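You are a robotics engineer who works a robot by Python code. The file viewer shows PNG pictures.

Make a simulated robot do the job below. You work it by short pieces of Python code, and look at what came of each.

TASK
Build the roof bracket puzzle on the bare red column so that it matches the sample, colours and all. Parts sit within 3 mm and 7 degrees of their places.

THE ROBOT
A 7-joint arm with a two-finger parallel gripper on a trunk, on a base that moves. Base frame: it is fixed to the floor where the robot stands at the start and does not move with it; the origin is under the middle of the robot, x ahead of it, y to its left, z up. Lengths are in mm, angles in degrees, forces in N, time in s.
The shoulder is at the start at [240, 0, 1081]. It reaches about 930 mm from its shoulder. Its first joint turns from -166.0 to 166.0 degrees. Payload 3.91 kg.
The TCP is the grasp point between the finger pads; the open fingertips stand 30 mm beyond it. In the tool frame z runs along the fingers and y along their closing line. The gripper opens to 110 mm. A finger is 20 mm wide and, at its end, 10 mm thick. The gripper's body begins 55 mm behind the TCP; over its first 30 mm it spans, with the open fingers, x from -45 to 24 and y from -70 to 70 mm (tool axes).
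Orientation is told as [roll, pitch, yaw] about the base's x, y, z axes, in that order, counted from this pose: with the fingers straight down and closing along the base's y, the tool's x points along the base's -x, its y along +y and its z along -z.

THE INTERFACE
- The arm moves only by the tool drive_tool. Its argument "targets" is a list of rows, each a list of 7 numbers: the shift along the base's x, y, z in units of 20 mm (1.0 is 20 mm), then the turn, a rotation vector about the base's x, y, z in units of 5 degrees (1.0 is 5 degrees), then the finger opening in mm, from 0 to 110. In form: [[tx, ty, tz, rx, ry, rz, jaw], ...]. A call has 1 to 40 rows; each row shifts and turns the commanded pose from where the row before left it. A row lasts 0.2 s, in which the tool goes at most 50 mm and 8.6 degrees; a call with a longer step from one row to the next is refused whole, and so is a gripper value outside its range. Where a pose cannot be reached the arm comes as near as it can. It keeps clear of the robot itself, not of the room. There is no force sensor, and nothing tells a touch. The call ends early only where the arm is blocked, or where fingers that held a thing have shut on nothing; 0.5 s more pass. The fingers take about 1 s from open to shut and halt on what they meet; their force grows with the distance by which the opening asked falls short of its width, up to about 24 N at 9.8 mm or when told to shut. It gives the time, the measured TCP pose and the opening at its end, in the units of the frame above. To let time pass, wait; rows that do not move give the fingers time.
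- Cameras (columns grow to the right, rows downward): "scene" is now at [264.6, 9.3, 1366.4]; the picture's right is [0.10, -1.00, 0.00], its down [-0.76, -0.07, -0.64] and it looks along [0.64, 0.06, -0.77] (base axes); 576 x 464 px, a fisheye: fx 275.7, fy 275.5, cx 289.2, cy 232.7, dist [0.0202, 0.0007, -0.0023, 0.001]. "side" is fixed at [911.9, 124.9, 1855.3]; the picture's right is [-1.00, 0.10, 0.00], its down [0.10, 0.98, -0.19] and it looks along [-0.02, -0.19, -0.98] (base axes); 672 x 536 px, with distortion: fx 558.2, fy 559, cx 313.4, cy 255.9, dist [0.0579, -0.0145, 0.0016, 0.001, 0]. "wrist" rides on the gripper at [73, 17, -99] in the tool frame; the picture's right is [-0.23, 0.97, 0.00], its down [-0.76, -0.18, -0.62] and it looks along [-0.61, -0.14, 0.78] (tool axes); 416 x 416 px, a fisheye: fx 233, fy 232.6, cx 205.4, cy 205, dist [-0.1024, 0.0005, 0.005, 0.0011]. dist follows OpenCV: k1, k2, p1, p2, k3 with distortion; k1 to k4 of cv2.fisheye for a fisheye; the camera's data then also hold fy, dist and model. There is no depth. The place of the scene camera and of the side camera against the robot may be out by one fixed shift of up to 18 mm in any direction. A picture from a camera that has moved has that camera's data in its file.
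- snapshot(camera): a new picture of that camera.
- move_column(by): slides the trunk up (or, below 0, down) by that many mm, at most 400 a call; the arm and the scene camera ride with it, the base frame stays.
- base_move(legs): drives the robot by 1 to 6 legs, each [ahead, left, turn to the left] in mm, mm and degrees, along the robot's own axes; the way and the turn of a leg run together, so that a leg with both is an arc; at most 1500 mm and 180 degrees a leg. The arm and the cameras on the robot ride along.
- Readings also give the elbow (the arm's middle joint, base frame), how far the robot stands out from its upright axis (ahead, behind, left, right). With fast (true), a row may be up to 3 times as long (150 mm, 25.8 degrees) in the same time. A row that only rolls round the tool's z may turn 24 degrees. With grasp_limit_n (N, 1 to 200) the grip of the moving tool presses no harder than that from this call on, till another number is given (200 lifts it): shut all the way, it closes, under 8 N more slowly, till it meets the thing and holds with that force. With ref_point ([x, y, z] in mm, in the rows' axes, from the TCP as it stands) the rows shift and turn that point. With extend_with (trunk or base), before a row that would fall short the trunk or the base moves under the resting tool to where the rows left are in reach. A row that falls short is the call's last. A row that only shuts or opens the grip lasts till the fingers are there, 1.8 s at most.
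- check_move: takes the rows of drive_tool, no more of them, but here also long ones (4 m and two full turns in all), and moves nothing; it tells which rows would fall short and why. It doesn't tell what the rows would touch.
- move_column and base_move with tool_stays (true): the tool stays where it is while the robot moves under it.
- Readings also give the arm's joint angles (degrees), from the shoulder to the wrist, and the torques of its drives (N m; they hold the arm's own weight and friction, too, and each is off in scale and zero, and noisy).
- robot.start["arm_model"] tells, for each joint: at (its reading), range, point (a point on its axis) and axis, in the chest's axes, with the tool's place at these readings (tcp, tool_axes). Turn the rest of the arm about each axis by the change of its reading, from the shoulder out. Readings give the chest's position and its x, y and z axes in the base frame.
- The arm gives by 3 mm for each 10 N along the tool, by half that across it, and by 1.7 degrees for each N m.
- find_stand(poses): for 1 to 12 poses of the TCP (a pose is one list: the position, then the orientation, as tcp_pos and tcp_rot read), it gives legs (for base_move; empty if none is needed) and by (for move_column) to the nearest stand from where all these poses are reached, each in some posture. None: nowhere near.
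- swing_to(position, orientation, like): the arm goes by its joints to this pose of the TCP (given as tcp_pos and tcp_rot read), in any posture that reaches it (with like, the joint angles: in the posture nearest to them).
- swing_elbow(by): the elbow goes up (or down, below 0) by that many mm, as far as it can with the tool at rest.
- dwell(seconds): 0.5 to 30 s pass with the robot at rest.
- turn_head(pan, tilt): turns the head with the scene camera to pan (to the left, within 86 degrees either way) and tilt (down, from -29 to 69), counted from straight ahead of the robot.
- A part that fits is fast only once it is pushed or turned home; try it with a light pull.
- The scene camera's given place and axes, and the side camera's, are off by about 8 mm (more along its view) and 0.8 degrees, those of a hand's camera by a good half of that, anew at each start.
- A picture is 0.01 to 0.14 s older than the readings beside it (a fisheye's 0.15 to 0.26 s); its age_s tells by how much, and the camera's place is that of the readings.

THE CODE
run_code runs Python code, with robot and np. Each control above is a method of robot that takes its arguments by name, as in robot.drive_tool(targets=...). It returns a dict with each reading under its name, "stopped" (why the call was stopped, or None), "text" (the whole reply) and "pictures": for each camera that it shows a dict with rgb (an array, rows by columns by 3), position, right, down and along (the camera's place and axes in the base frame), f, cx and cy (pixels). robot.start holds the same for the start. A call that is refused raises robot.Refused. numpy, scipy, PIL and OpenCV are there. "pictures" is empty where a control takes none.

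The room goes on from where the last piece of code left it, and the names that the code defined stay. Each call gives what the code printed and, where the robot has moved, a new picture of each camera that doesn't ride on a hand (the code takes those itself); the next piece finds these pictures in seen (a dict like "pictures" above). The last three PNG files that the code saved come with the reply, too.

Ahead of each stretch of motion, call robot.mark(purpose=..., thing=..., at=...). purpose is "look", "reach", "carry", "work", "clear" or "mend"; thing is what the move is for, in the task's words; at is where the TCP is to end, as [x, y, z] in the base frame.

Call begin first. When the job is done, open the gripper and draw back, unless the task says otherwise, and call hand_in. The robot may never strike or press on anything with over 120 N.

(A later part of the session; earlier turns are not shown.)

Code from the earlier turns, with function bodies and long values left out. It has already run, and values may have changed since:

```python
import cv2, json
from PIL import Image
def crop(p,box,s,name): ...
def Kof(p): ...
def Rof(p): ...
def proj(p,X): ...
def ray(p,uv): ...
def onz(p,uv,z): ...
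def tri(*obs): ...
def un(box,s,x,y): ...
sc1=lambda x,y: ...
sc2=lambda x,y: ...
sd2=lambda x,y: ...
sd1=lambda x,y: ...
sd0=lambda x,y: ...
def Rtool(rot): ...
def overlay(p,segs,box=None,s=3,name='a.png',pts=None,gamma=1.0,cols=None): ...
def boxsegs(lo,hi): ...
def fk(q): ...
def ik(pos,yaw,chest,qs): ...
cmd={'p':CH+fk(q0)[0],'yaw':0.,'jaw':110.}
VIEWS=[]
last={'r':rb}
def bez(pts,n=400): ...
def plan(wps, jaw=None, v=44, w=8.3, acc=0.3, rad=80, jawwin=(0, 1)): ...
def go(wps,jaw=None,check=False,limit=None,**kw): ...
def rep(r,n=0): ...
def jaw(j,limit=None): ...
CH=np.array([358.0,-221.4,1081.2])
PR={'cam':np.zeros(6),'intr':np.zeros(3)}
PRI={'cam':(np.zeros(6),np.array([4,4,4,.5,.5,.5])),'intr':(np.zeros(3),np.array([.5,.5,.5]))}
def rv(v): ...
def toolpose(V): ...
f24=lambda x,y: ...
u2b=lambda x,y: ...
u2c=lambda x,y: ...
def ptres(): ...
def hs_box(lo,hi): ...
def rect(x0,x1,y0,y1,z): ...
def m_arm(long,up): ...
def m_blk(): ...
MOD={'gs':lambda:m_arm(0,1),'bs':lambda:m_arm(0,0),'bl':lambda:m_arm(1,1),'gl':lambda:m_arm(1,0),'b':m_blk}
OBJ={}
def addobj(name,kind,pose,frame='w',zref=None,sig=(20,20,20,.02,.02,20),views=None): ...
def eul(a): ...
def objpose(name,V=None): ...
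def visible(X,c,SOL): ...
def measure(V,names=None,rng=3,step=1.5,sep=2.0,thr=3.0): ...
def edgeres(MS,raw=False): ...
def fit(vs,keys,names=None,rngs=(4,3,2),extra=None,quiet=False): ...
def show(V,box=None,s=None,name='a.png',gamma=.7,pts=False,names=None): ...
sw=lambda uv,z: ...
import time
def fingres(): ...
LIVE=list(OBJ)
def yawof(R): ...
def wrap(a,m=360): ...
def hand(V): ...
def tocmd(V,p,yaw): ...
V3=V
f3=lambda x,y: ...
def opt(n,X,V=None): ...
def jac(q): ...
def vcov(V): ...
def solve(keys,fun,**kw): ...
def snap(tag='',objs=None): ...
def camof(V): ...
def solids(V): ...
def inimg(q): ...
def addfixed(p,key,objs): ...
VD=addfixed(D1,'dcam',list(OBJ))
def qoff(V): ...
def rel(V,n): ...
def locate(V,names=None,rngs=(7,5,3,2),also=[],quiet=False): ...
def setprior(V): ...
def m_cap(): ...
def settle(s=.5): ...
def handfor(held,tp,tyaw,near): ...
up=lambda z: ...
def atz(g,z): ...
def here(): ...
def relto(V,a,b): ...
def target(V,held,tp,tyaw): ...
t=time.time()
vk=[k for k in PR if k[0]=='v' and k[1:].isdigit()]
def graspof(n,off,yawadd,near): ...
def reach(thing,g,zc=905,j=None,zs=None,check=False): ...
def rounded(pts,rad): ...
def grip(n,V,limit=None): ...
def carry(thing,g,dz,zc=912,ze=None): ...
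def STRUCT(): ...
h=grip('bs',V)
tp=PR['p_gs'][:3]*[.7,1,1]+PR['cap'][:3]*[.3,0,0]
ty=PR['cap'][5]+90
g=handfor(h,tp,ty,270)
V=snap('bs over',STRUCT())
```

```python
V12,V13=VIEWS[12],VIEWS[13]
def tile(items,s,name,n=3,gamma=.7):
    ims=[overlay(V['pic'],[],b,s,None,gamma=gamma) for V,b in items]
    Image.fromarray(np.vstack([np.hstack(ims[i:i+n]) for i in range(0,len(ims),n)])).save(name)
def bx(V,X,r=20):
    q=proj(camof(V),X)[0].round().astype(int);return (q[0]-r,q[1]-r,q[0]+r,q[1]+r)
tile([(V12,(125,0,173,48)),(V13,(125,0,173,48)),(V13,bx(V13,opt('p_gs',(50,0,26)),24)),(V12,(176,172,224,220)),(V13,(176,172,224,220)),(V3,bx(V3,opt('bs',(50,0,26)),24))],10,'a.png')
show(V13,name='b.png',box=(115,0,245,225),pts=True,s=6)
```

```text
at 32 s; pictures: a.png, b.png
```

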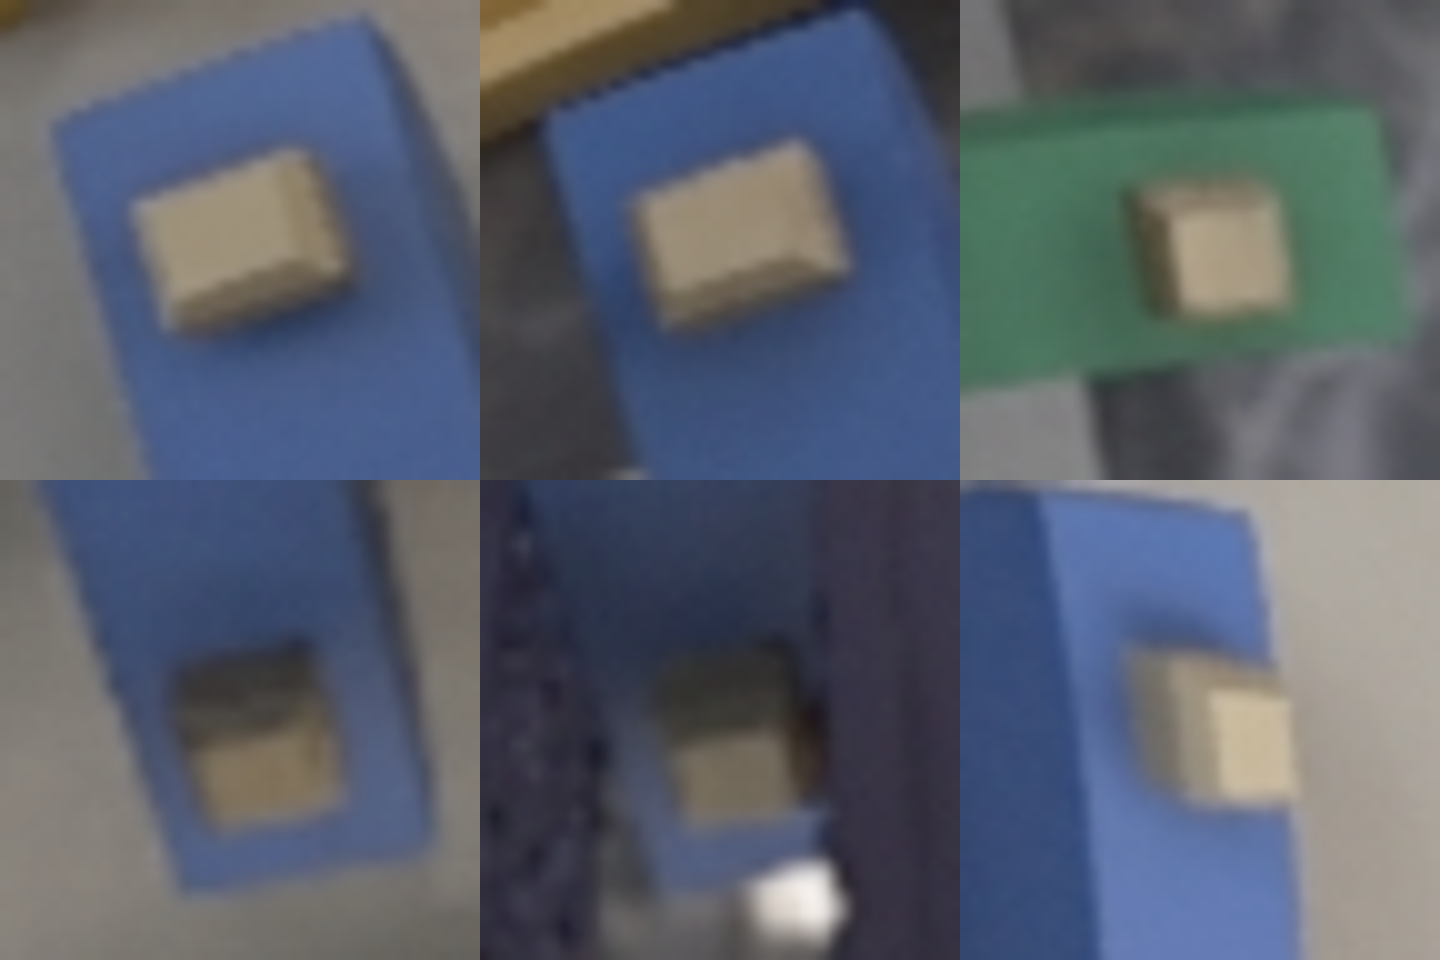

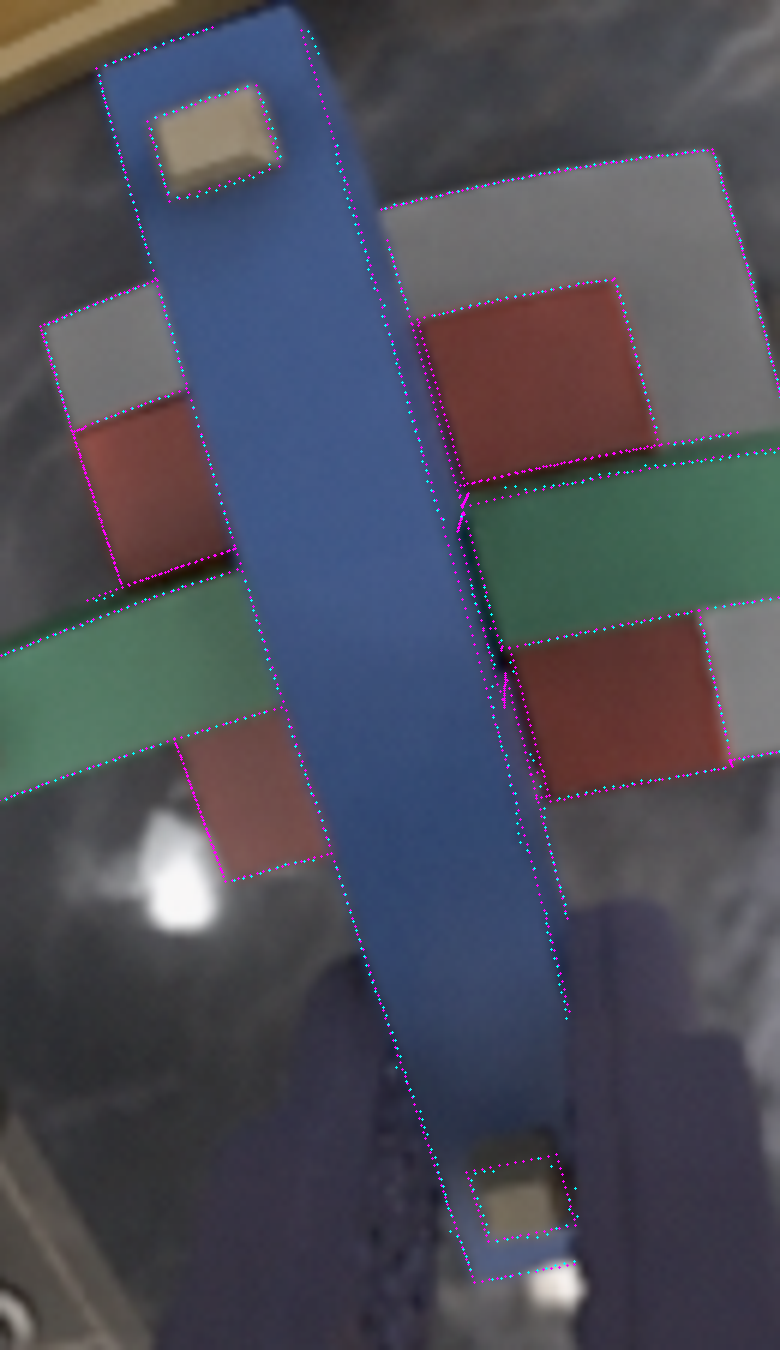

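```python
PR['peg']=np.array([50,90.3,8,4.5,5.8,6.5]);PRI['peg']=(PR['peg'].copy(),np.ones(6)*1.5)
PR['end']=np.array([14,7,6,15,2,24.]);PRI['end']=(PR['end'].copy(),np.array([3,.5,3,.5,3,3]))
def m_arm(long,up):
    W,H,Ls,Ll,nw,nd=PR['arm'];L=(Ll if long else Ls)/2;w=W/2;n=nw/2;po=PR['peg'][int(long)];pb,h1,pt,h2=PR['peg'][2:];pb/=2;pt/=2
    z0,c1,z1,c2,z2,c=PR['end'];E=[];S=[]
    if up:
        E+=rect(n,L,-w,w,H)+rect(-L,-n,-w,w,H)
        for y in(-w,w): E+=[((-n,y,H-nd),(n,y,H-nd)),((-n,y,H-nd),(-n,y,H)),((n,y,H-nd),(n,y,H)),((-L+c,y,0),(L-c,y,0))]
        S.append(hs_box((-n-1,-w,0),(n+1,w,H-nd)))
    else:
        E+=rect(-L,L,-w,w,H)
        for y in(-w,w): E+=[((-n,y,nd),(n,y,nd)),((-n,y,nd),(-n,y,0)),((n,y,nd),(n,y,0)),((-L+c,y,0),(-n,y,0)),((n,y,0),(L-c,y,0))]
        S.append(hs_box((-n-1,-w,nd),(n+1,w,H)))
    pr=[(L,H),(L,z0),(L-c1,z1),(L-c2,z2),(L-c,0)]
    for s in(-1,1):
        E+=rect(s*po-pb,s*po+pb,-pb,pb,H)+rect(s*po-pb,s*po+pb,-pb,pb,H+h1)+rect(s*po-pt,s*po+pt,-pt,pt,H+h2)
        A,b=hs_box((min(s*n,s*L),-w,0),(max(s*n,s*L),w,H))
        for k,((xa,za),(xb,zb)) in enumerate(zip(pr,pr[1:])):
            E+=[((s*xa,y,za),(s*xb,y,zb)) for y in(-w,w)]
            if k:
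                l=np.hypot(za-zb,xa-xb);nx,nz=(za-zb)/l,-(xa-xb)/l;A=np.vstack([A,[s*nx,0,nz]]);b=np.append(b,nx*xa+nz*za)
        S.append((A,b));A,b=hs_box((s*po-pb,-pb,H-1),(s*po+pb,pb,H+h2));l=np.hypot(h2-h1,pb-pt);nx,nz=(h2-h1)/l,(pb-pt)/l;k0=nx*pb+nz*(H+h1)
        S.append((np.vstack([A,[[nx,0,nz],[-nx,0,nz],[0,nx,nz],[0,-nx,nz]]]),np.append(b,[k0+nx*s*po,k0-nx*s*po,k0,k0])))
    return np.array(E,float),S
_MC={}
def cached(name,fn,keys):
    def f():
        k=(name,)+tuple(PR[x].tobytes() for x in keys)
        if k not in _MC:
            if len(_MC)>3000:_MC.clear()
            _MC[k]=fn()
        return _MC[k]
    return f
for k,(a,b) in dict(gs=(0,1),bs=(0,0),bl=(1,1),gl=(1,0)).items(): MOD[k]=cached(k,lambda a=a,b=b:m_arm(a,b),['arm','peg','end'])
MOD['b']=cached('b',m_blk,['blk']);MOD['cap']=cached('cap',m_cap,['capd'])
def _inimg(q):
    return (np.hypot(q[:,0]-207.5,q[:,1]-207.5)<220)&(q.min(1)>2.5)&(q.max(1)<412)&(q[:,1]<np.interp(q[:,0],[0,45,110,190,280,360,416],[262,258,256,245,230,212,212]))
def globalfit(rngs=(2,1.5),quiet=True):
    vk=[k for k in PR if k[0]=='v' and k[1:].isdigit()];G=['cam','intr','scam','dcam','fing','arm','peg','end','blk','tray','capd']
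    sd=fit(range(len(VIEWS)),G+vk+list(OBJ),extra=lambda:fingres()/.5,rngs=rngs,quiet=quiet)
    if quiet:
        for k in G:print(' ',k,PR[k],sd[k])
fit(range(14),['peg','end'],rngs=(3,2))
globalfit();print(PR['h_bs'],PR['v13'],PR['v12'],PR['p_gs'],PR['cap'])
relto(V13,h,'p_gs');relto(V13,h,'cap');relto(V13,'p_gs','cap');rel(V12,'bs')
show(V13,name='b.png',box=(115,0,245,225),pts=True,s=6);show(V12,name='a.png',box=(160,130,416,260),s=5)
```

```text
n 10498 med|e| 0.125 rms 0.296
  peg [50.05 90.36  7.99  5.08  5.81  7.32] +- [0.04 0.23 0.06 0.11 0.06 0.08]
  end [14.97  7.07  5.46 15.01  1.5  20.8 ] +- [0.39 0.39 0.4  0.48 0.3  1.45]
n 10515 med|e| 0.116 rms 0.26
  cam [-5.09  2.19  3.01  0.11 -0.42  0.13] [0.27 0.17 0.38 0.12 0.08 0.06]
  intr [ 0.53  0.62  0.95  0.15 -0.   -0.  ] [0.33 0.24 0.45 0.19 0.   0.  ]
  scam [10.25  4.25 -5.71 -0.06  0.42  0.36] [1.41 1.65 1.77 0.11 0.14 0.06]
  dcam [ 10.7    4.89 -16.77   0.14   0.02   0.01] [2.55 2.1  0.93 0.11 0.13 0.04]
  fing [ 9.6   1.05 30.  ] [0.16 0.18 0.27]
  arm [ 15.92  23.41 125.82 206.2   17.41  11.67] [0.02 0.06 0.16 0.36 0.08 0.11]
  peg [49.97 90.1   7.97  5.04  5.89  7.31] [0.07 0.29 0.06 0.11 0.06 0.08]
  end [14.82  7.08  5.39 15.    1.57 20.94] [0.4  0.37 0.4  0.49 0.33 1.29]
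  blk [26.18 28.7  20.46 18.51 11.08] [0.08 0.08 0.11 0.06 0.12]
  tray [708.05] [0.42]
  capd [ 59.89  18.31  11.36  12.55 109.61  60.39] [0.13 0.09 0.19 1.36 0.19 0.39]
[ -43.24    0.02  -34.74    0.26   -0.36 -180.05] [ 0.42  0.24  0.16  0.01 -0.   -0.  ] [ 0.2  -0.22  0.13  0.03  0.02 -0.01] [792.24 260.55 785.27  -0.     0.01  -2.76] [791.67 260.49 784.49  -0.    -0.02  -2.77]
h_bs in p_gs [ 1.08 -0.42 27.89] [ 0.33 -0.52 89.35]
h_bs in cap [ 1.67 -0.33 28.66] [ 0.37 -0.52 89.37]
p_gs in cap [0.57 0.09 0.78] [0.   0.03 0.01]
rel bs [-43.09  -0.33 -34.91] [   0.16   -0.02 -179.59]
at 32 s; pictures: b.png, a.png
```

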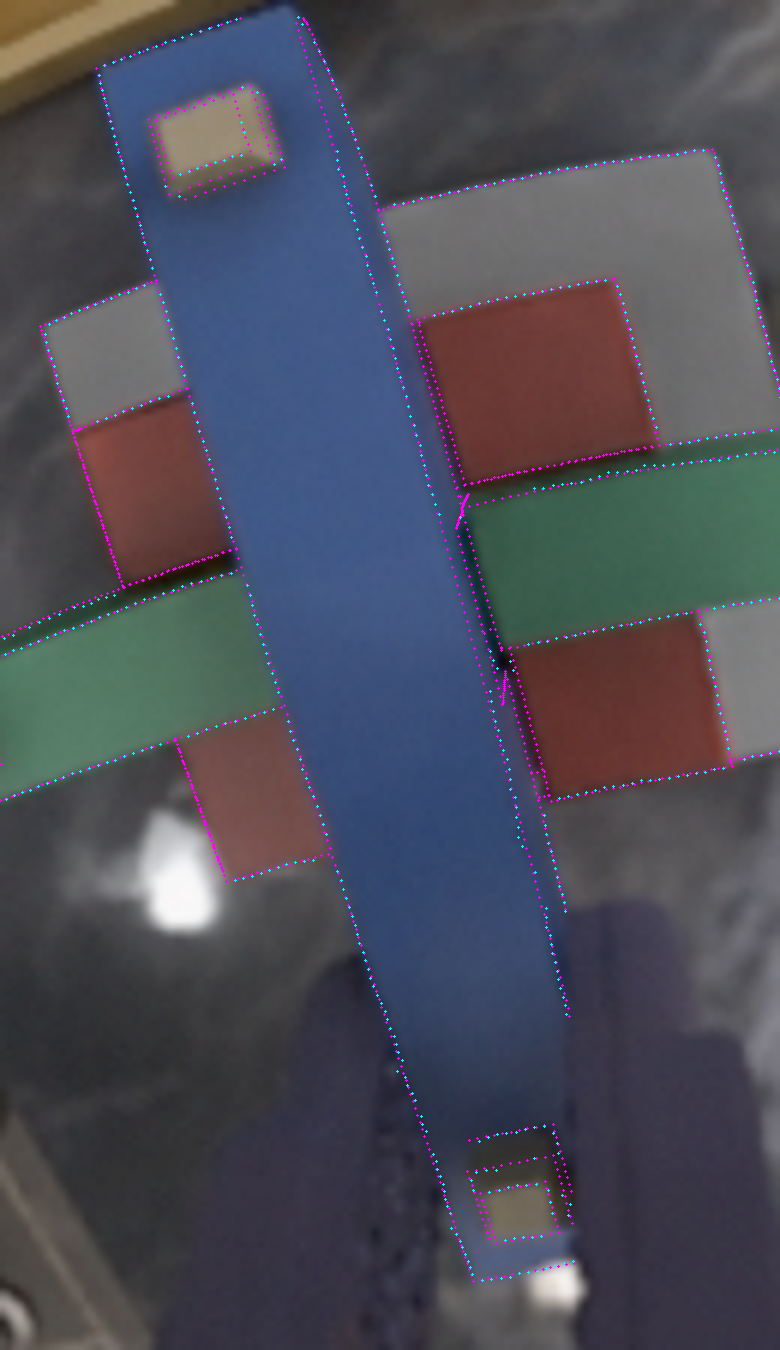

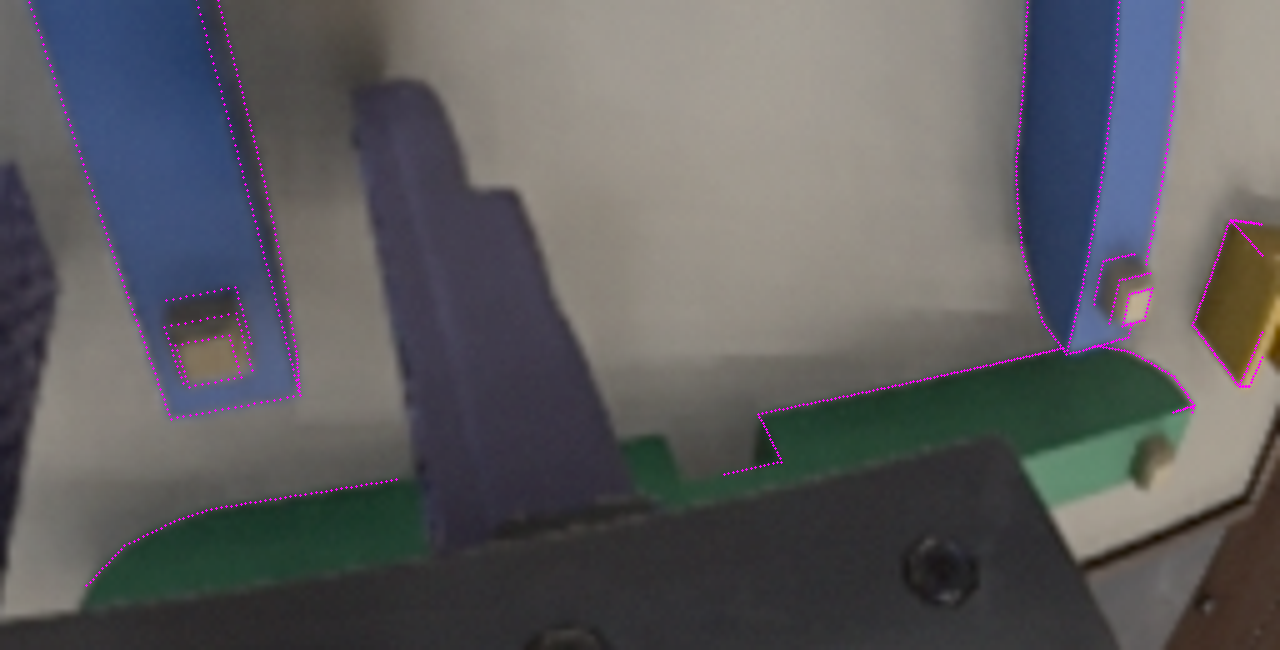

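```python
tp=PR['p_gs'][:3]*[.75,1,1]+PR['cap'][:3]*[.25,0,0];ty=PR['cap'][5]+90
g=target(V13,h,tp,ty);print(g)
go([g+up(25),g+up(14.5)],v=7,rad=3);settle()
V=snap('bs near',STRUCT());fit([V['i']],['v%d'%V['i']],rngs=(3,2,1.5));relto(V,h,'p_gs');relto(V,h,'cap');show(V,name='a.png')
```

```text
[789.55 218.   820.31 267.46]
t=32.9 rows=5 cmd [789.55 218.   834.81] 267.5 read [790.5, 217.1, 835.4] [-0.1, 0.1, -92.9] fk [790.11 217.15 835.32] grip 15.0 
   q [-96.2, 101.5, 107.6, 91.9, 78.7, 72.4, -79.3] tq [-0.01, 17.56, -9.11, -1.54, 0.07, -0.22, 0.04] chest [357.3, -221.3, 1081.1] elbow [450.7, 137.5, 1142.9] None
t=33.4 rows=0 cmd [789.55 218.   834.81] 267.5 read [790.4, 217.0, 835.2] [-0.1, 0.1, -92.9] fk [790.11 217.15 835.32] grip 15.0 
   q [-96.2, 101.5, 107.6, 91.9, 78.7, 72.4, -79.3] tq [-0.19, 17.86, -8.97, -2.02, -0.01, -0.08, 0.03] chest [357.3, -221.3, 1081.1] elbow [450.7, 137.5, 1142.9] None
view 14 bs near
n 921 med|e| 0.164 rms 0.264
  v14 [ 0.25  0.01 -0.35 -0.15  0.02  0.2 ] +- [0.06 0.04 0.1  0.04 0.05 0.03]
h_bs in p_gs [ 0.07 -0.29 14.72] [ 0.33 -0.34 90.01]
h_bs in cap [ 0.66 -0.2  15.49] [ 0.37 -0.34 90.03]
at 33 s; pictures: scene, side, a.png
```

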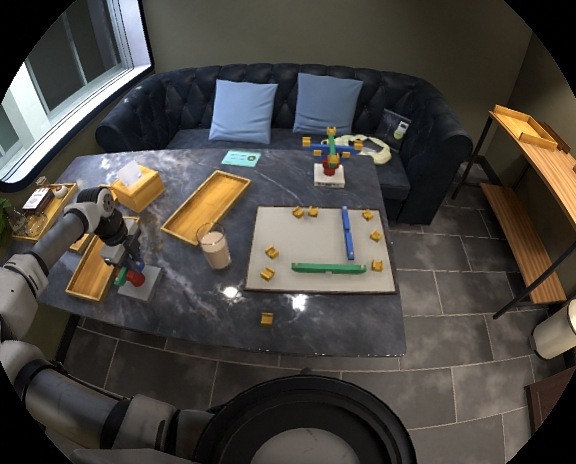

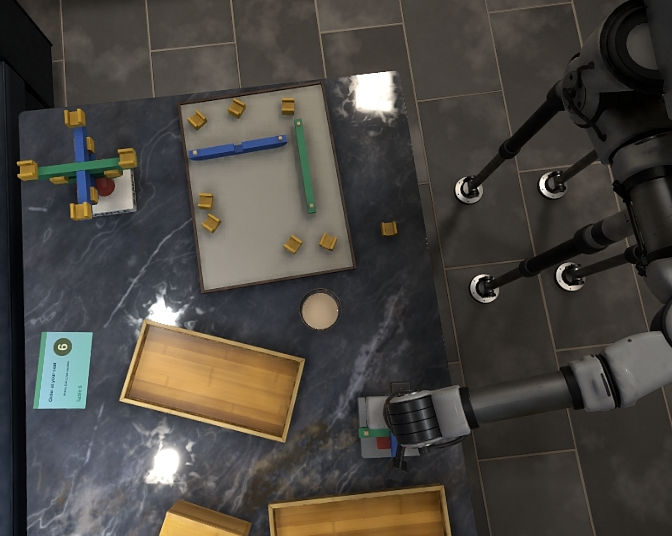

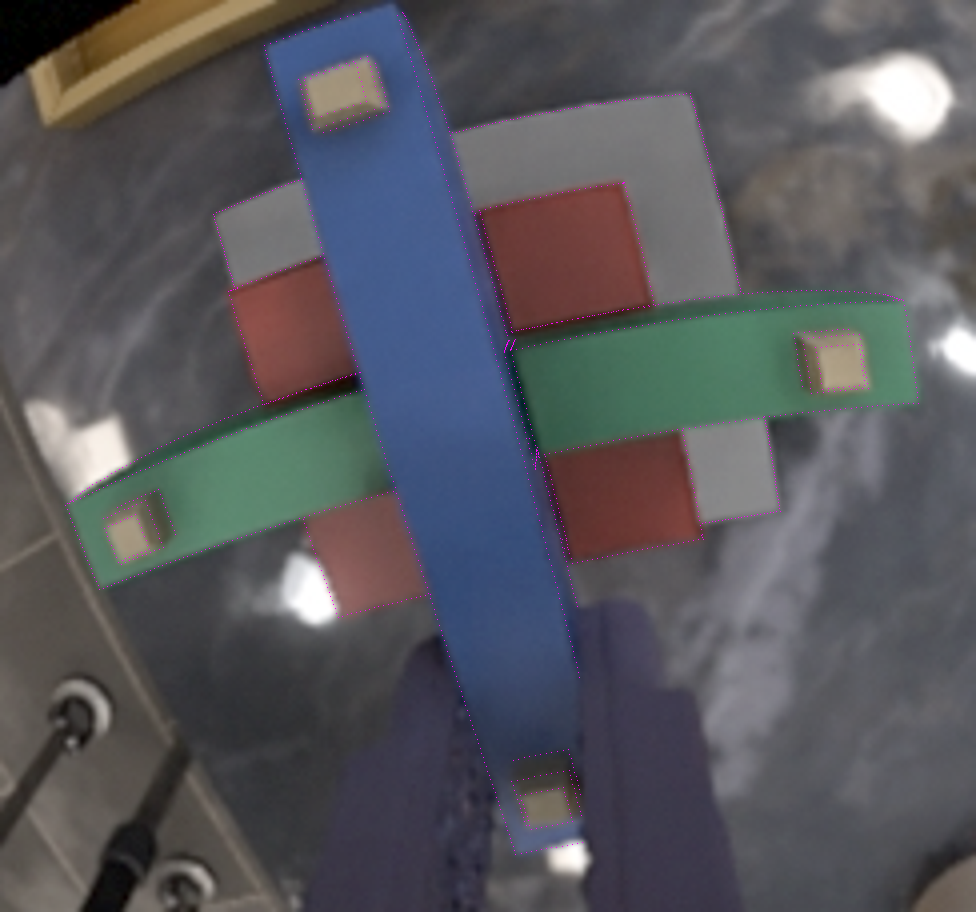

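```python
def zerr():
    r=last['r'];return fk(r['joint angles'])[0][2]+CH[2]-cmd['p'][2]
def seatcheck(h,ref,tag):
    V=snap(tag,STRUCT());h2=h+'_%d'%V['i'];addobj(h2,OBJ[h]['kind'],PR[h],frame='t',sig=(1,.3,1,.5,2,.5),views=[V['i']]);OBJ[h]['views'].discard(V['i'])
    fit([V['i']],['v%d'%V['i'],h2]);e=relto(V,h2,ref);show(V,name='a.png');return V,h2,e
g=target(V,h,tp,ty);print(g)
go([g+up(13),g+up(8.5)],v=4,rad=1)
if zerr()<1.3 and last['r']['joint torques'][1]>15.5:
    go([g-up(.2)],v=5)
settle();V,h2,e=seatcheck(h,'p_gs','bs seated')
```

```text
[789.33 218.29 820.09 267.44]
t=34.6 rows=5 cmd [789.33 218.29 828.59] 267.4 read [790.1, 218.3, 828.8] [-0.1, 0.1, -92.7] fk [789.37 217.45 829.44] grip 15.0 
   q [-96.1, 101.1, 108.1, 91.8, 79.1, 72.0, -79.4] tq [0.24, 16.94, -8.74, -1.52, 0.05, -0.32, 0.0] chest [357.3, -221.3, 1081.1] elbow [454.0, 134.2, 1136.5] None
t=35.8 rows=5 cmd [789.33 218.29 819.89] 267.4 read [789.6, 217.2, 820.0] [-0.2, 0.3, -92.9] fk [789.87 216.97 820.8 ] grip 15.0 
   q [-95.9, 100.4, 108.7, 91.7, 79.8, 71.3, -79.5] tq [0.56, 16.63, -8.35, -1.72, 0.06, -0.28, 0.02] chest [357.2, -221.3, 1081.1] elbow [453.6, 136.3, 1135.5] None
t=36.3 rows=0 cmd [789.33 218.29 819.89] 267.4 read [789.6, 217.2, 820.0] [-0.1, 0.3, -92.9] fk [789.28 217.03 820.16] grip 15.0 
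   q [-95.9, 100.4, 108.8, 91.7, 79.8, 71.3, -79.5] tq [-0.09, 17.33, -8.6, -0.99, -0.04, -0.07, 0.05] chest [357.2, -221.3, 1081.1] elbow [454.8, 134.7, 1137.7] None
view 15 bs seated
n 1017 med|e| 0.153 rms 0.261
  v15 [ 0.46  0.11  0.29 -0.2  -0.01  0.06] +- [0.05 0.03 0.08 0.04 0.04 0.03]
  h_bs_15 [ -43.23   -0.03  -34.68    0.51   -0.6  -180.12] +- [0.06 0.08 0.14 0.21 0.26 0.07]
h_bs_15 in p_gs [-0.4  -0.15  0.37] [ 0.6  -0.65 89.8 ]
at 36 s; pictures: scene, side, a.png
```

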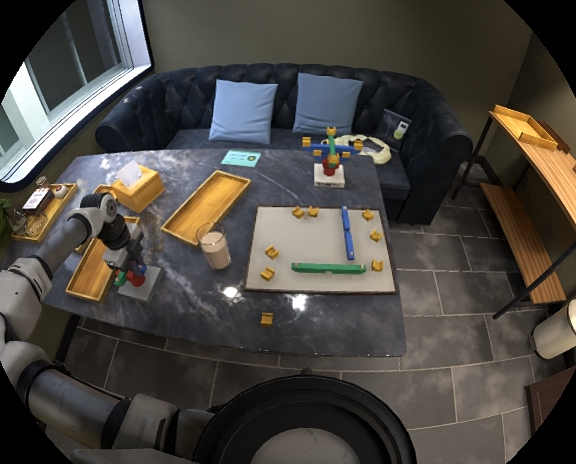

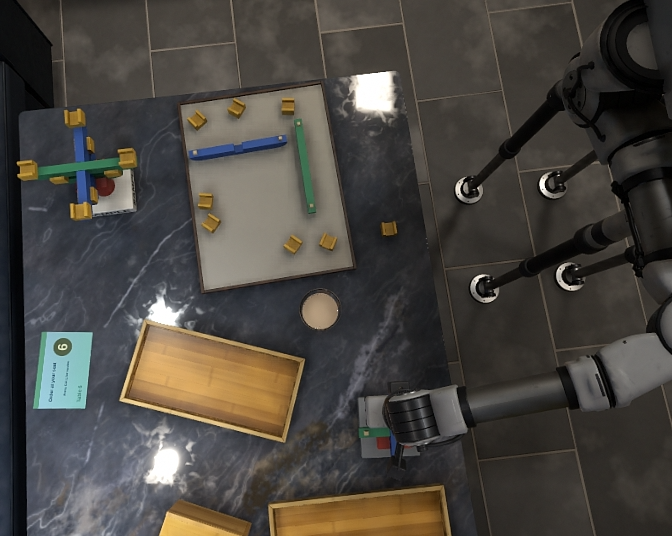

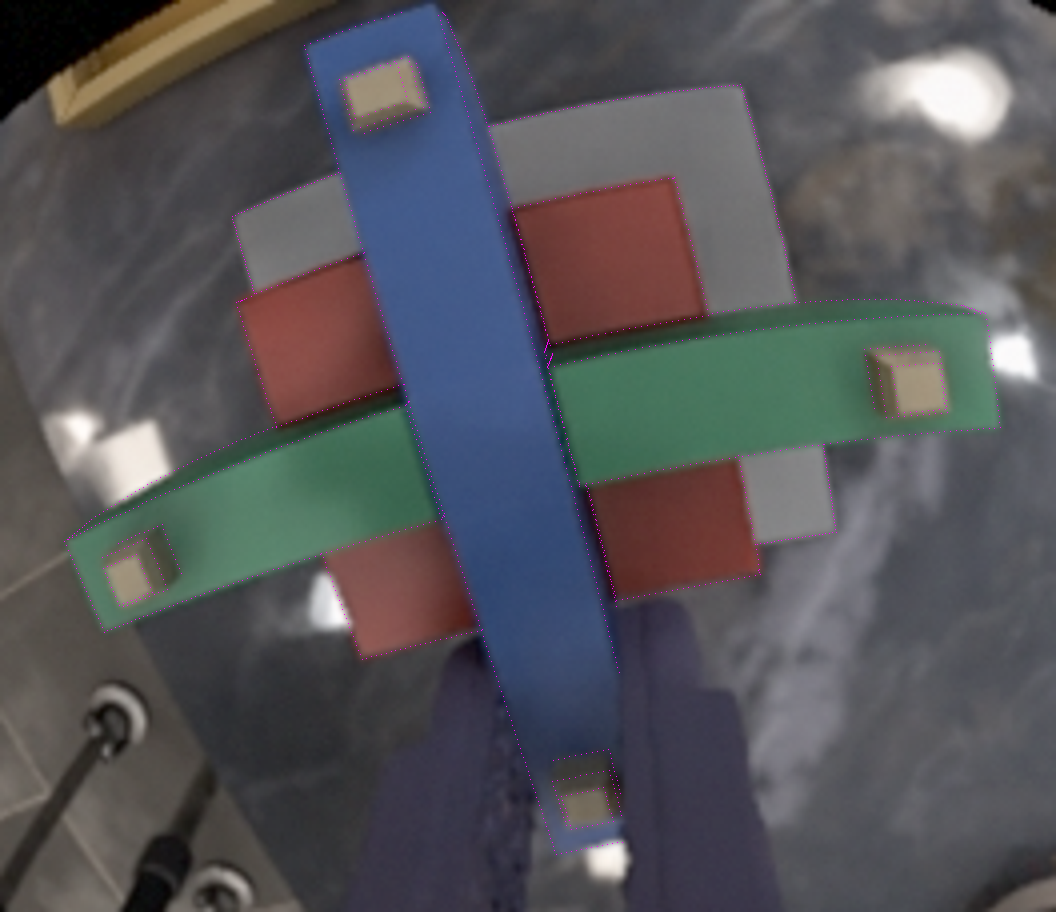

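```python
def release(thing,h,h2,V,name,j=48):
    robot.mark(purpose="clear",thing=thing,at=(cmd['p']+[0,0,60]).round(1).tolist())
    p,R=objpose(h2,V);jaw(j);LIVE.remove(h)
    addobj(name,OBJ[h]['kind'],[*p,0,0,yawof(R)],sig=(2,2,2,.7,.7,3));LIVE.append(name)
    V=snap(name+' released',STRUCT());fit([V['i']],['v%d'%V['i'],name],rngs=(3,2));relto(V,name,'cap');show(V,name='b.png');return V
V=release("short blue arm",h,h2,V,'p_bs')
CD=camof(VD);TR=onz(CD,[sd2(48,158),sd2(678,62),sd2(823,885),sd2(154,990)],PR['tray'][0]+3);print(TR)
def fingerpoly(g,j,s):
    return (np.array([[-10,s*j/2,0],[10,s*j/2,0],[10,s*(j/2+10),0],[-10,s*(j/2+10),0]])@eul([0,0,g[3]]).T+g[:3])[:,:2]
for i in range(7):
    g=graspof('b%d'%i,(0,0,34.5),0,180)
    print(i,g,min(cv2.pointPolygonTest(TR[:,:2].astype(np.float32),tuple(map(float,q)),True) for s in(-1,1) for q in fingerpoly(g,48,s)))
g=graspof('b7',(0,0,35),0,270);print(g);reach('',g,zc=890,check=True)
```

```text
t=37.1 rows=1 cmd [789.33 218.29 819.89] 267.4 read [789.4, 217.4, 820.0] [-0.1, 0.3, -92.9] fk [789.64 216.95 819.46] grip 47.9 
   q [-95.9, 100.3, 108.8, 91.7, 79.9, 71.2, -79.6] tq [0.22, 17.3, -9.04, -1.6, -0.06, -0.08, 0.05] chest [357.2, -221.3, 1081.1] elbow [457.3, 134.0, 1133.0] None
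view 16 p_bs released
n 1083 med|e| 0.145 rms 0.236
  v16 [ 0.23  0.06 -0.37 -0.23  0.04  0.03] +- [0.04 0.03 0.08 0.04 0.04 0.03]
  p_bs [791.86 260.39 785.6    0.38  -0.36  87.08] +- [0.07 0.07 0.15 0.19 0.23 0.06]
p_bs in cap [ 0.19 -0.09  1.11] [ 0.4  -0.36 89.85]
[[1153.78 -441.83  711.05]
 [ 848.52 -462.07  711.05]
 [ 823.32  -54.51  711.05]
 [1128.91  -36.67  711.05]]
0 [1119.3  -401.16  742.55  128.78] -1.614521236525867
1 [1034.16 -419.9   742.55  144.14] -2.762112008197342
2 [ 923.96 -413.56  742.55  173.37] 8.16511399552817
3 [1113.54 -220.32  742.55  171.39] 9.667389956372467
4 [1104.75 -172.32  742.55  141.06] 2.098318190203652
5 [ 940.95 -110.78  742.55  139.95] 31.458442948225372
6 [ 869.09 -109.41  742.55  242.21] 8.051104071910304
[ 740.69 -125.81  735.88  270.7 ]
15 every row is in reach
at 37 s; pictures: scene, side, b.png
```

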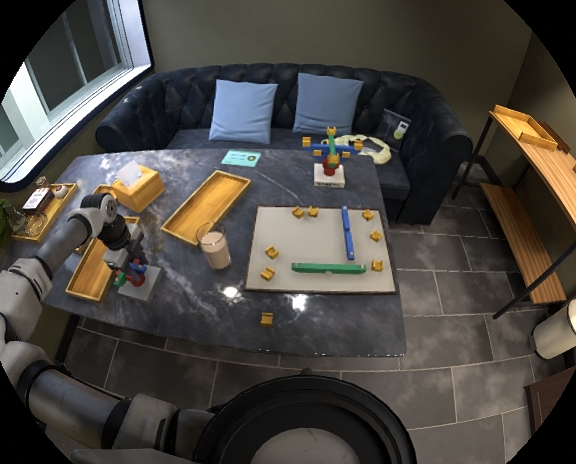

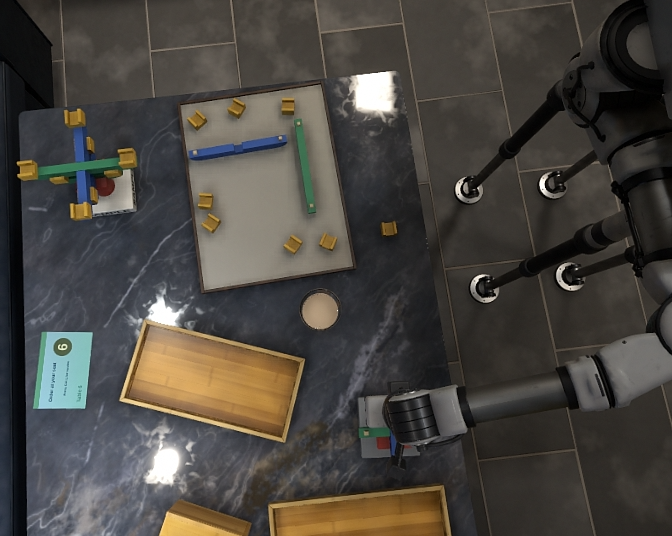

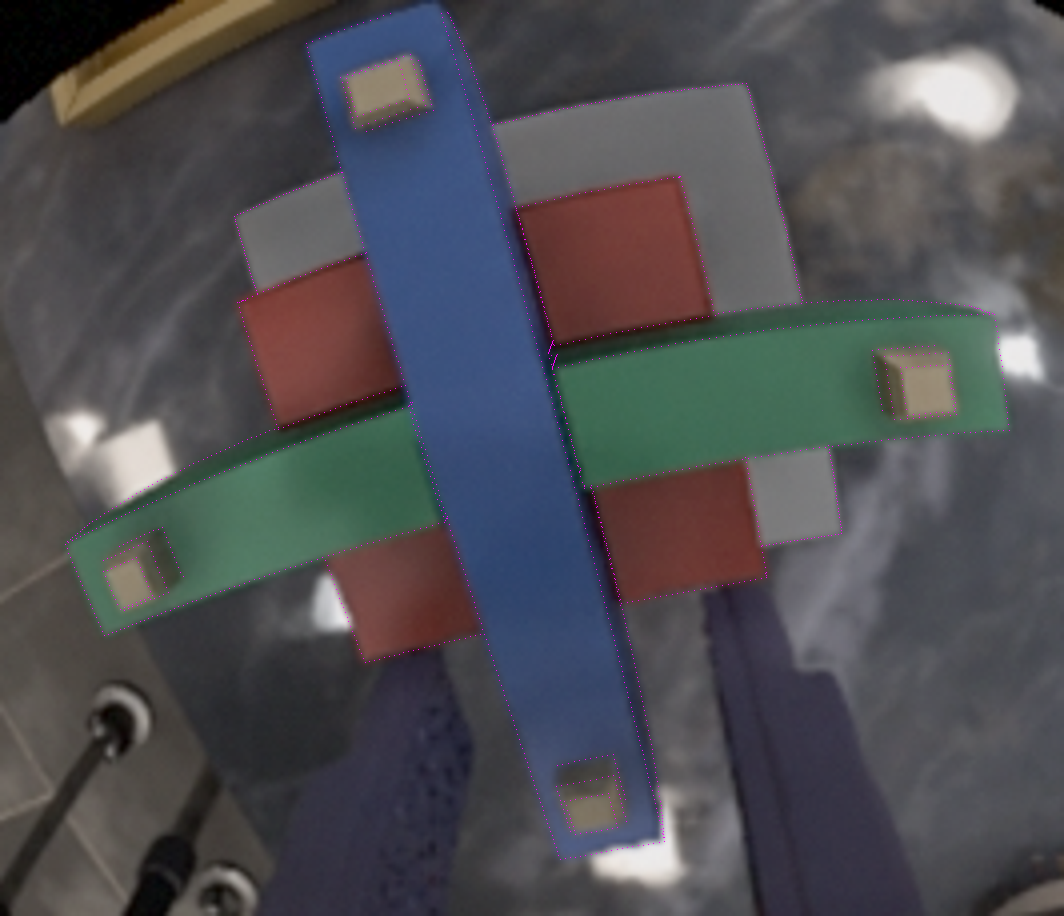

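```python
reach("yellow block",g,zc=850,zs=885)
V=snap('at b7');fit([V['i']],['b7'],['b7']);e=rel(V,'b7');show(V,name='a.png',box=(140,130,260,250))
```

```text
t=40.5 rows=15 cmd [ 740.69 -125.81  735.88] 270.7 read [741.2, -126.8, 734.2] [-0.1, 0.0, -89.2] fk [ 740.52 -127.02  734.9 ] grip 47.9 
   q [-81.0, 96.2, 120.4, 136.9, 108.8, 65.1, -149.1] tq [-0.01, 12.18, -6.97, 2.14, 0.01, -0.08, 0.0] chest [357.3, -221.3, 1081.4] elbow [542.6, 128.3, 1101.1] None
t=41.0 rows=0 cmd [ 740.69 -125.81  735.88] 270.7 read [741.1, -126.7, 734.6] [-0.1, 0.1, -89.2] fk [ 740.78 -126.24  735.6 ] grip 47.9 
   q [-81.1, 96.3, 120.3, 136.9, 108.7, 65.1, -149.1] tq [0.07, 12.86, -6.77, 2.06, -0.07, -0.05, 0.05] chest [357.3, -221.3, 1081.4] elbow [545.1, 125.6, 1104.8] None
view 17 at b7
n 158 med|e| 0.16 rms 0.48
  b7 [ 740.23 -125.32   -7.91   -0.     -0.     91.17] +- [0.14 0.24 0.45 0.02 0.02 0.3 ]
rel b7 [ -1.03  -0.41 -35.21] [  -0.09    0.09 -179.65]
at 41 s; pictures: scene, side, a.png
```

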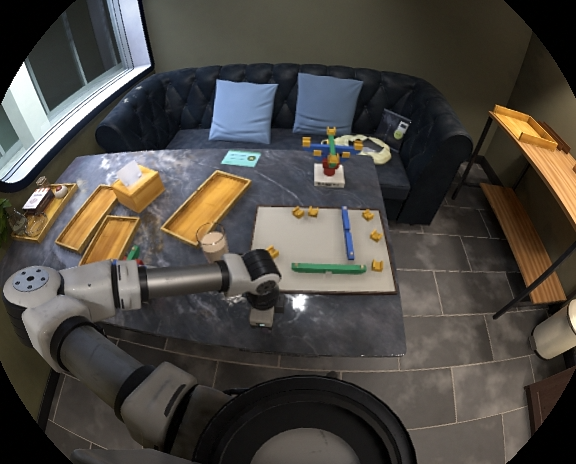

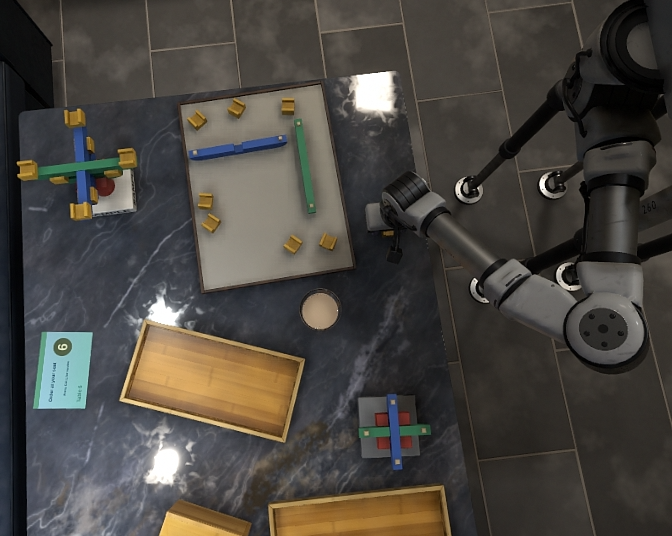

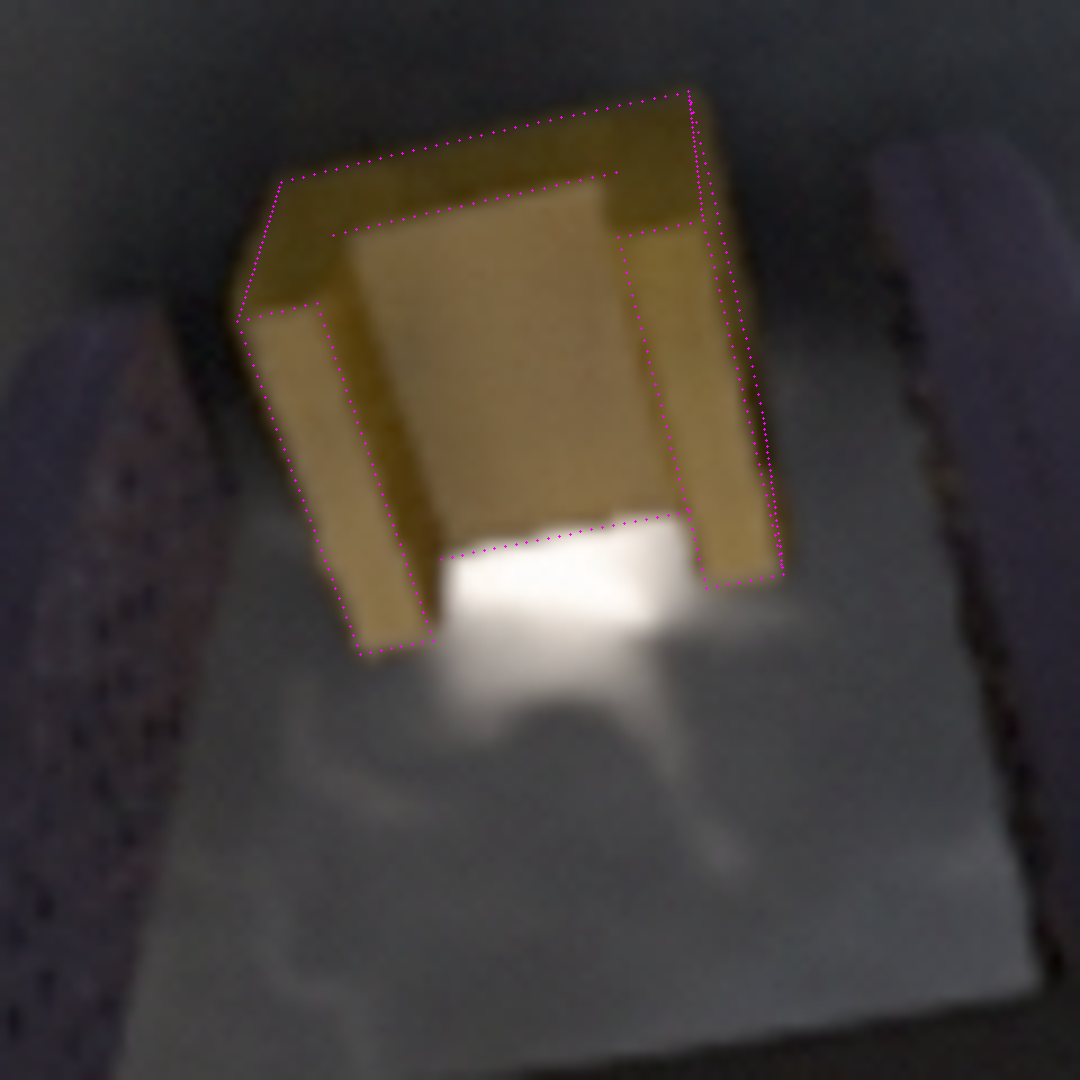

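```python
PR['blk']=np.array([26,30,20.4,17.4,11.3,18.8,28,1.2]);PRI['blk']=(PR['blk'].copy(),np.array([2,2,2,1,2,1,1,.4]))
def m_blk():
    L,W,H,cw,fh,ci,co,ch=PR['blk'];l=L/2;w=W/2;c=cw/2;ci/=2;co/=2
    E=rect(-l,l,ci,co,H)+rect(-l,l,-co,-ci,H)+rect(-l,l,-w,w,0)+[((x,-c,fh),(x,c,fh)) for x in(-l,l)]+[((x,y,0),(x,y,H-ch)) for x in(-l,l) for y in(-w,w)]
    E+=[((-l,y,H-ch),(l,y,H-ch)) for y in(-w,w,-c,c)]+[((-l,y,fh),(l,y,fh)) for y in(-c,c)]+[((x,y,fh),(x,y,H-ch)) for x in(-l,l) for y in(-c,c)]
    S=[hs_box((-l,-w,0),(l,w,fh))]
    for s in(-1,1):
        A,b=hs_box((-l,min(s*c,s*w),0),(l,max(s*c,s*w),H));n1=np.array([ch,w-co])/np.hypot(ch,w-co);n2=np.array([-ch,ci-c])/np.hypot(ch,ci-c)
        S.append((np.vstack([A,[0,s*n1[0],n1[1]],[0,s*n2[0],n2[1]]]),np.append(b,[n1@[co,H],n2@[ci,H]])))
    return np.array(E,float),S
MOD['b']=cached('b2',m_blk,['blk'])
BL=['b%d'%i for i in range(8)]
fit([0,1,2,3,7,8,12,17],['blk']+BL,BL,rngs=(2,1.5));show(V,name='b.png',box=(140,130,260,250))
h=grip('b7',V)
assert 26<last['r']['grip_width']<31
def pegseat(n,s): return opt(n,(s*PR['peg'][int(OBJ[n]['kind'] in('bl','gl'))],0,PR['arm'][1])),PR[n][5]
PR['p_bs'][3:5]=0;PRI['p_bs'][1][3:5]=.05
fit([16],['v16','p_bs'],rngs=(2,))
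tp,ty=pegseat('p_bs',-1);g=handfor(h,tp,ty,270);print(g)
carry("yellow block",g,11,zc=850,ze=895)
V=snap('b7 over',STRUCT());fit([V['i']],['v%d'%V['i'],h]);relto(V,h,'p_bs');show(V,name='a.png')
```

```text
n 1509 med|e| 0.125 rms 0.25
  blk [26.04 29.62 20.64 16.94 11.36 18.68 28.13  1.86] +- [0.07 0.09 0.07 0.13 0.09 0.11 0.11 0.13]
  b0 [1119.69 -400.98   -0.     -0.      0.    129.08] +- [0.3  0.28 0.02 0.02 0.02 1.95]
  b1 [1034.2  -419.67    0.     -0.      0.    144.43] +- [0.4  0.44 0.02 0.02 0.02 2.03]
  b2 [ 924.08 -413.35    0.      0.      0.    172.52] +- [0.2  0.3  0.02 0.02 0.02 1.27]
  b3 [1113.38 -220.27    0.      0.      0.    170.77] +- [0.11 0.09 0.02 0.02 0.02 0.53]
  b4 [1104.75 -172.19    0.     -0.      0.01  140.97] +- [0.04 0.05 0.02 0.02 0.02 0.15]
  b5 [ 940.99 -110.95   -0.      0.     -0.    140.11] +- [0.08 0.07 0.02 0.02 0.02 0.33]
  b6 [ 869.2  -108.69    0.     -0.      0.     61.68] +- [0.08 0.09 0.02 0.02 0.02 0.36]
  b7 [ 740.28 -125.2    -7.89    0.     -0.     91.27] +- [0.12 0.21 0.4  0.02 0.02 0.32]
rel b7 [ -1.16  -0.36 -35.19] [  -0.09    0.09 -179.55]
t=42.0 rows=1 cmd [ 740.69 -125.81  735.88] 270.7 read [741.1, -126.7, 734.6] [-0.1, 0.1, -89.2] fk [ 740.78 -126.24  735.6 ] grip 29.8 
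   q [-81.1, 96.3, 120.3, 136.9, 108.7, 65.1, -149.1] tq [0.22, 12.08, -6.68, 1.63, -0.03, -0.06, 0.04] chest [357.3, -221.3, 1081.4] elbow [545.1, 125.6, 1104.8] None
n 1084 med|e| 0.148 rms 0.24
  v16 [ 0.22  0.06 -0.36 -0.24  0.03  0.04] +- [0.04 0.03 0.08 0.04 0.04 0.03]
  p_bs [791.95 260.38 785.46   0.02  -0.01  87.16] +- [0.05 0.07 0.13 0.05 0.05 0.05]
[789.66 209.28 844.06 266.71]
t=45.2 rows=14 cmd [789.66 209.28 855.06] 266.7 read [790.3, 208.5, 853.4] [-0.1, 0.1, -93.3] fk [790.32 208.89 854.56] grip 29.8 
   q [-97.2, 101.5, 104.3, 93.6, 79.2, 75.5, -80.3] tq [0.14, 16.82, -8.69, -1.22, 0.06, -0.2, -0.03] chest [357.3, -221.3, 1081.2] elbow [445.3, 135.3, 1145.8] None
t=45.7 rows=0 cmd [789.66 209.28 855.06] 266.7 read [790.3, 208.3, 853.1] [-0.2, 0.1, -93.3] fk [790.41 207.79 853.75] grip 29.8 
   q [-97.2, 101.4, 104.3, 93.7, 79.2, 75.5, -80.3] tq [0.27, 17.49, -9.08, -1.7, -0.01, -0.09, 0.02] chest [357.3, -221.3, 1081.2] elbow [445.3, 135.3, 1145.8] None
view 18 b7 over
n 687 med|e| 0.156 rms 0.33
  v18 [ 0.12  0.68  0.38 -0.13  0.03  0.03] +- [0.07 0.06 0.12 0.04 0.05 0.04]
  h_b7 [  -1.13    0.11  -34.87   -0.05    0.49 -179.61] +- [0.21 0.14 0.36 0.41 0.49 0.32]
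h_b7 in p_bs [-50.55  -0.95  33.64] [ 0.17  0.58 -0.07]
at 46 s; pictures: scene, side, b.png, a.png
```

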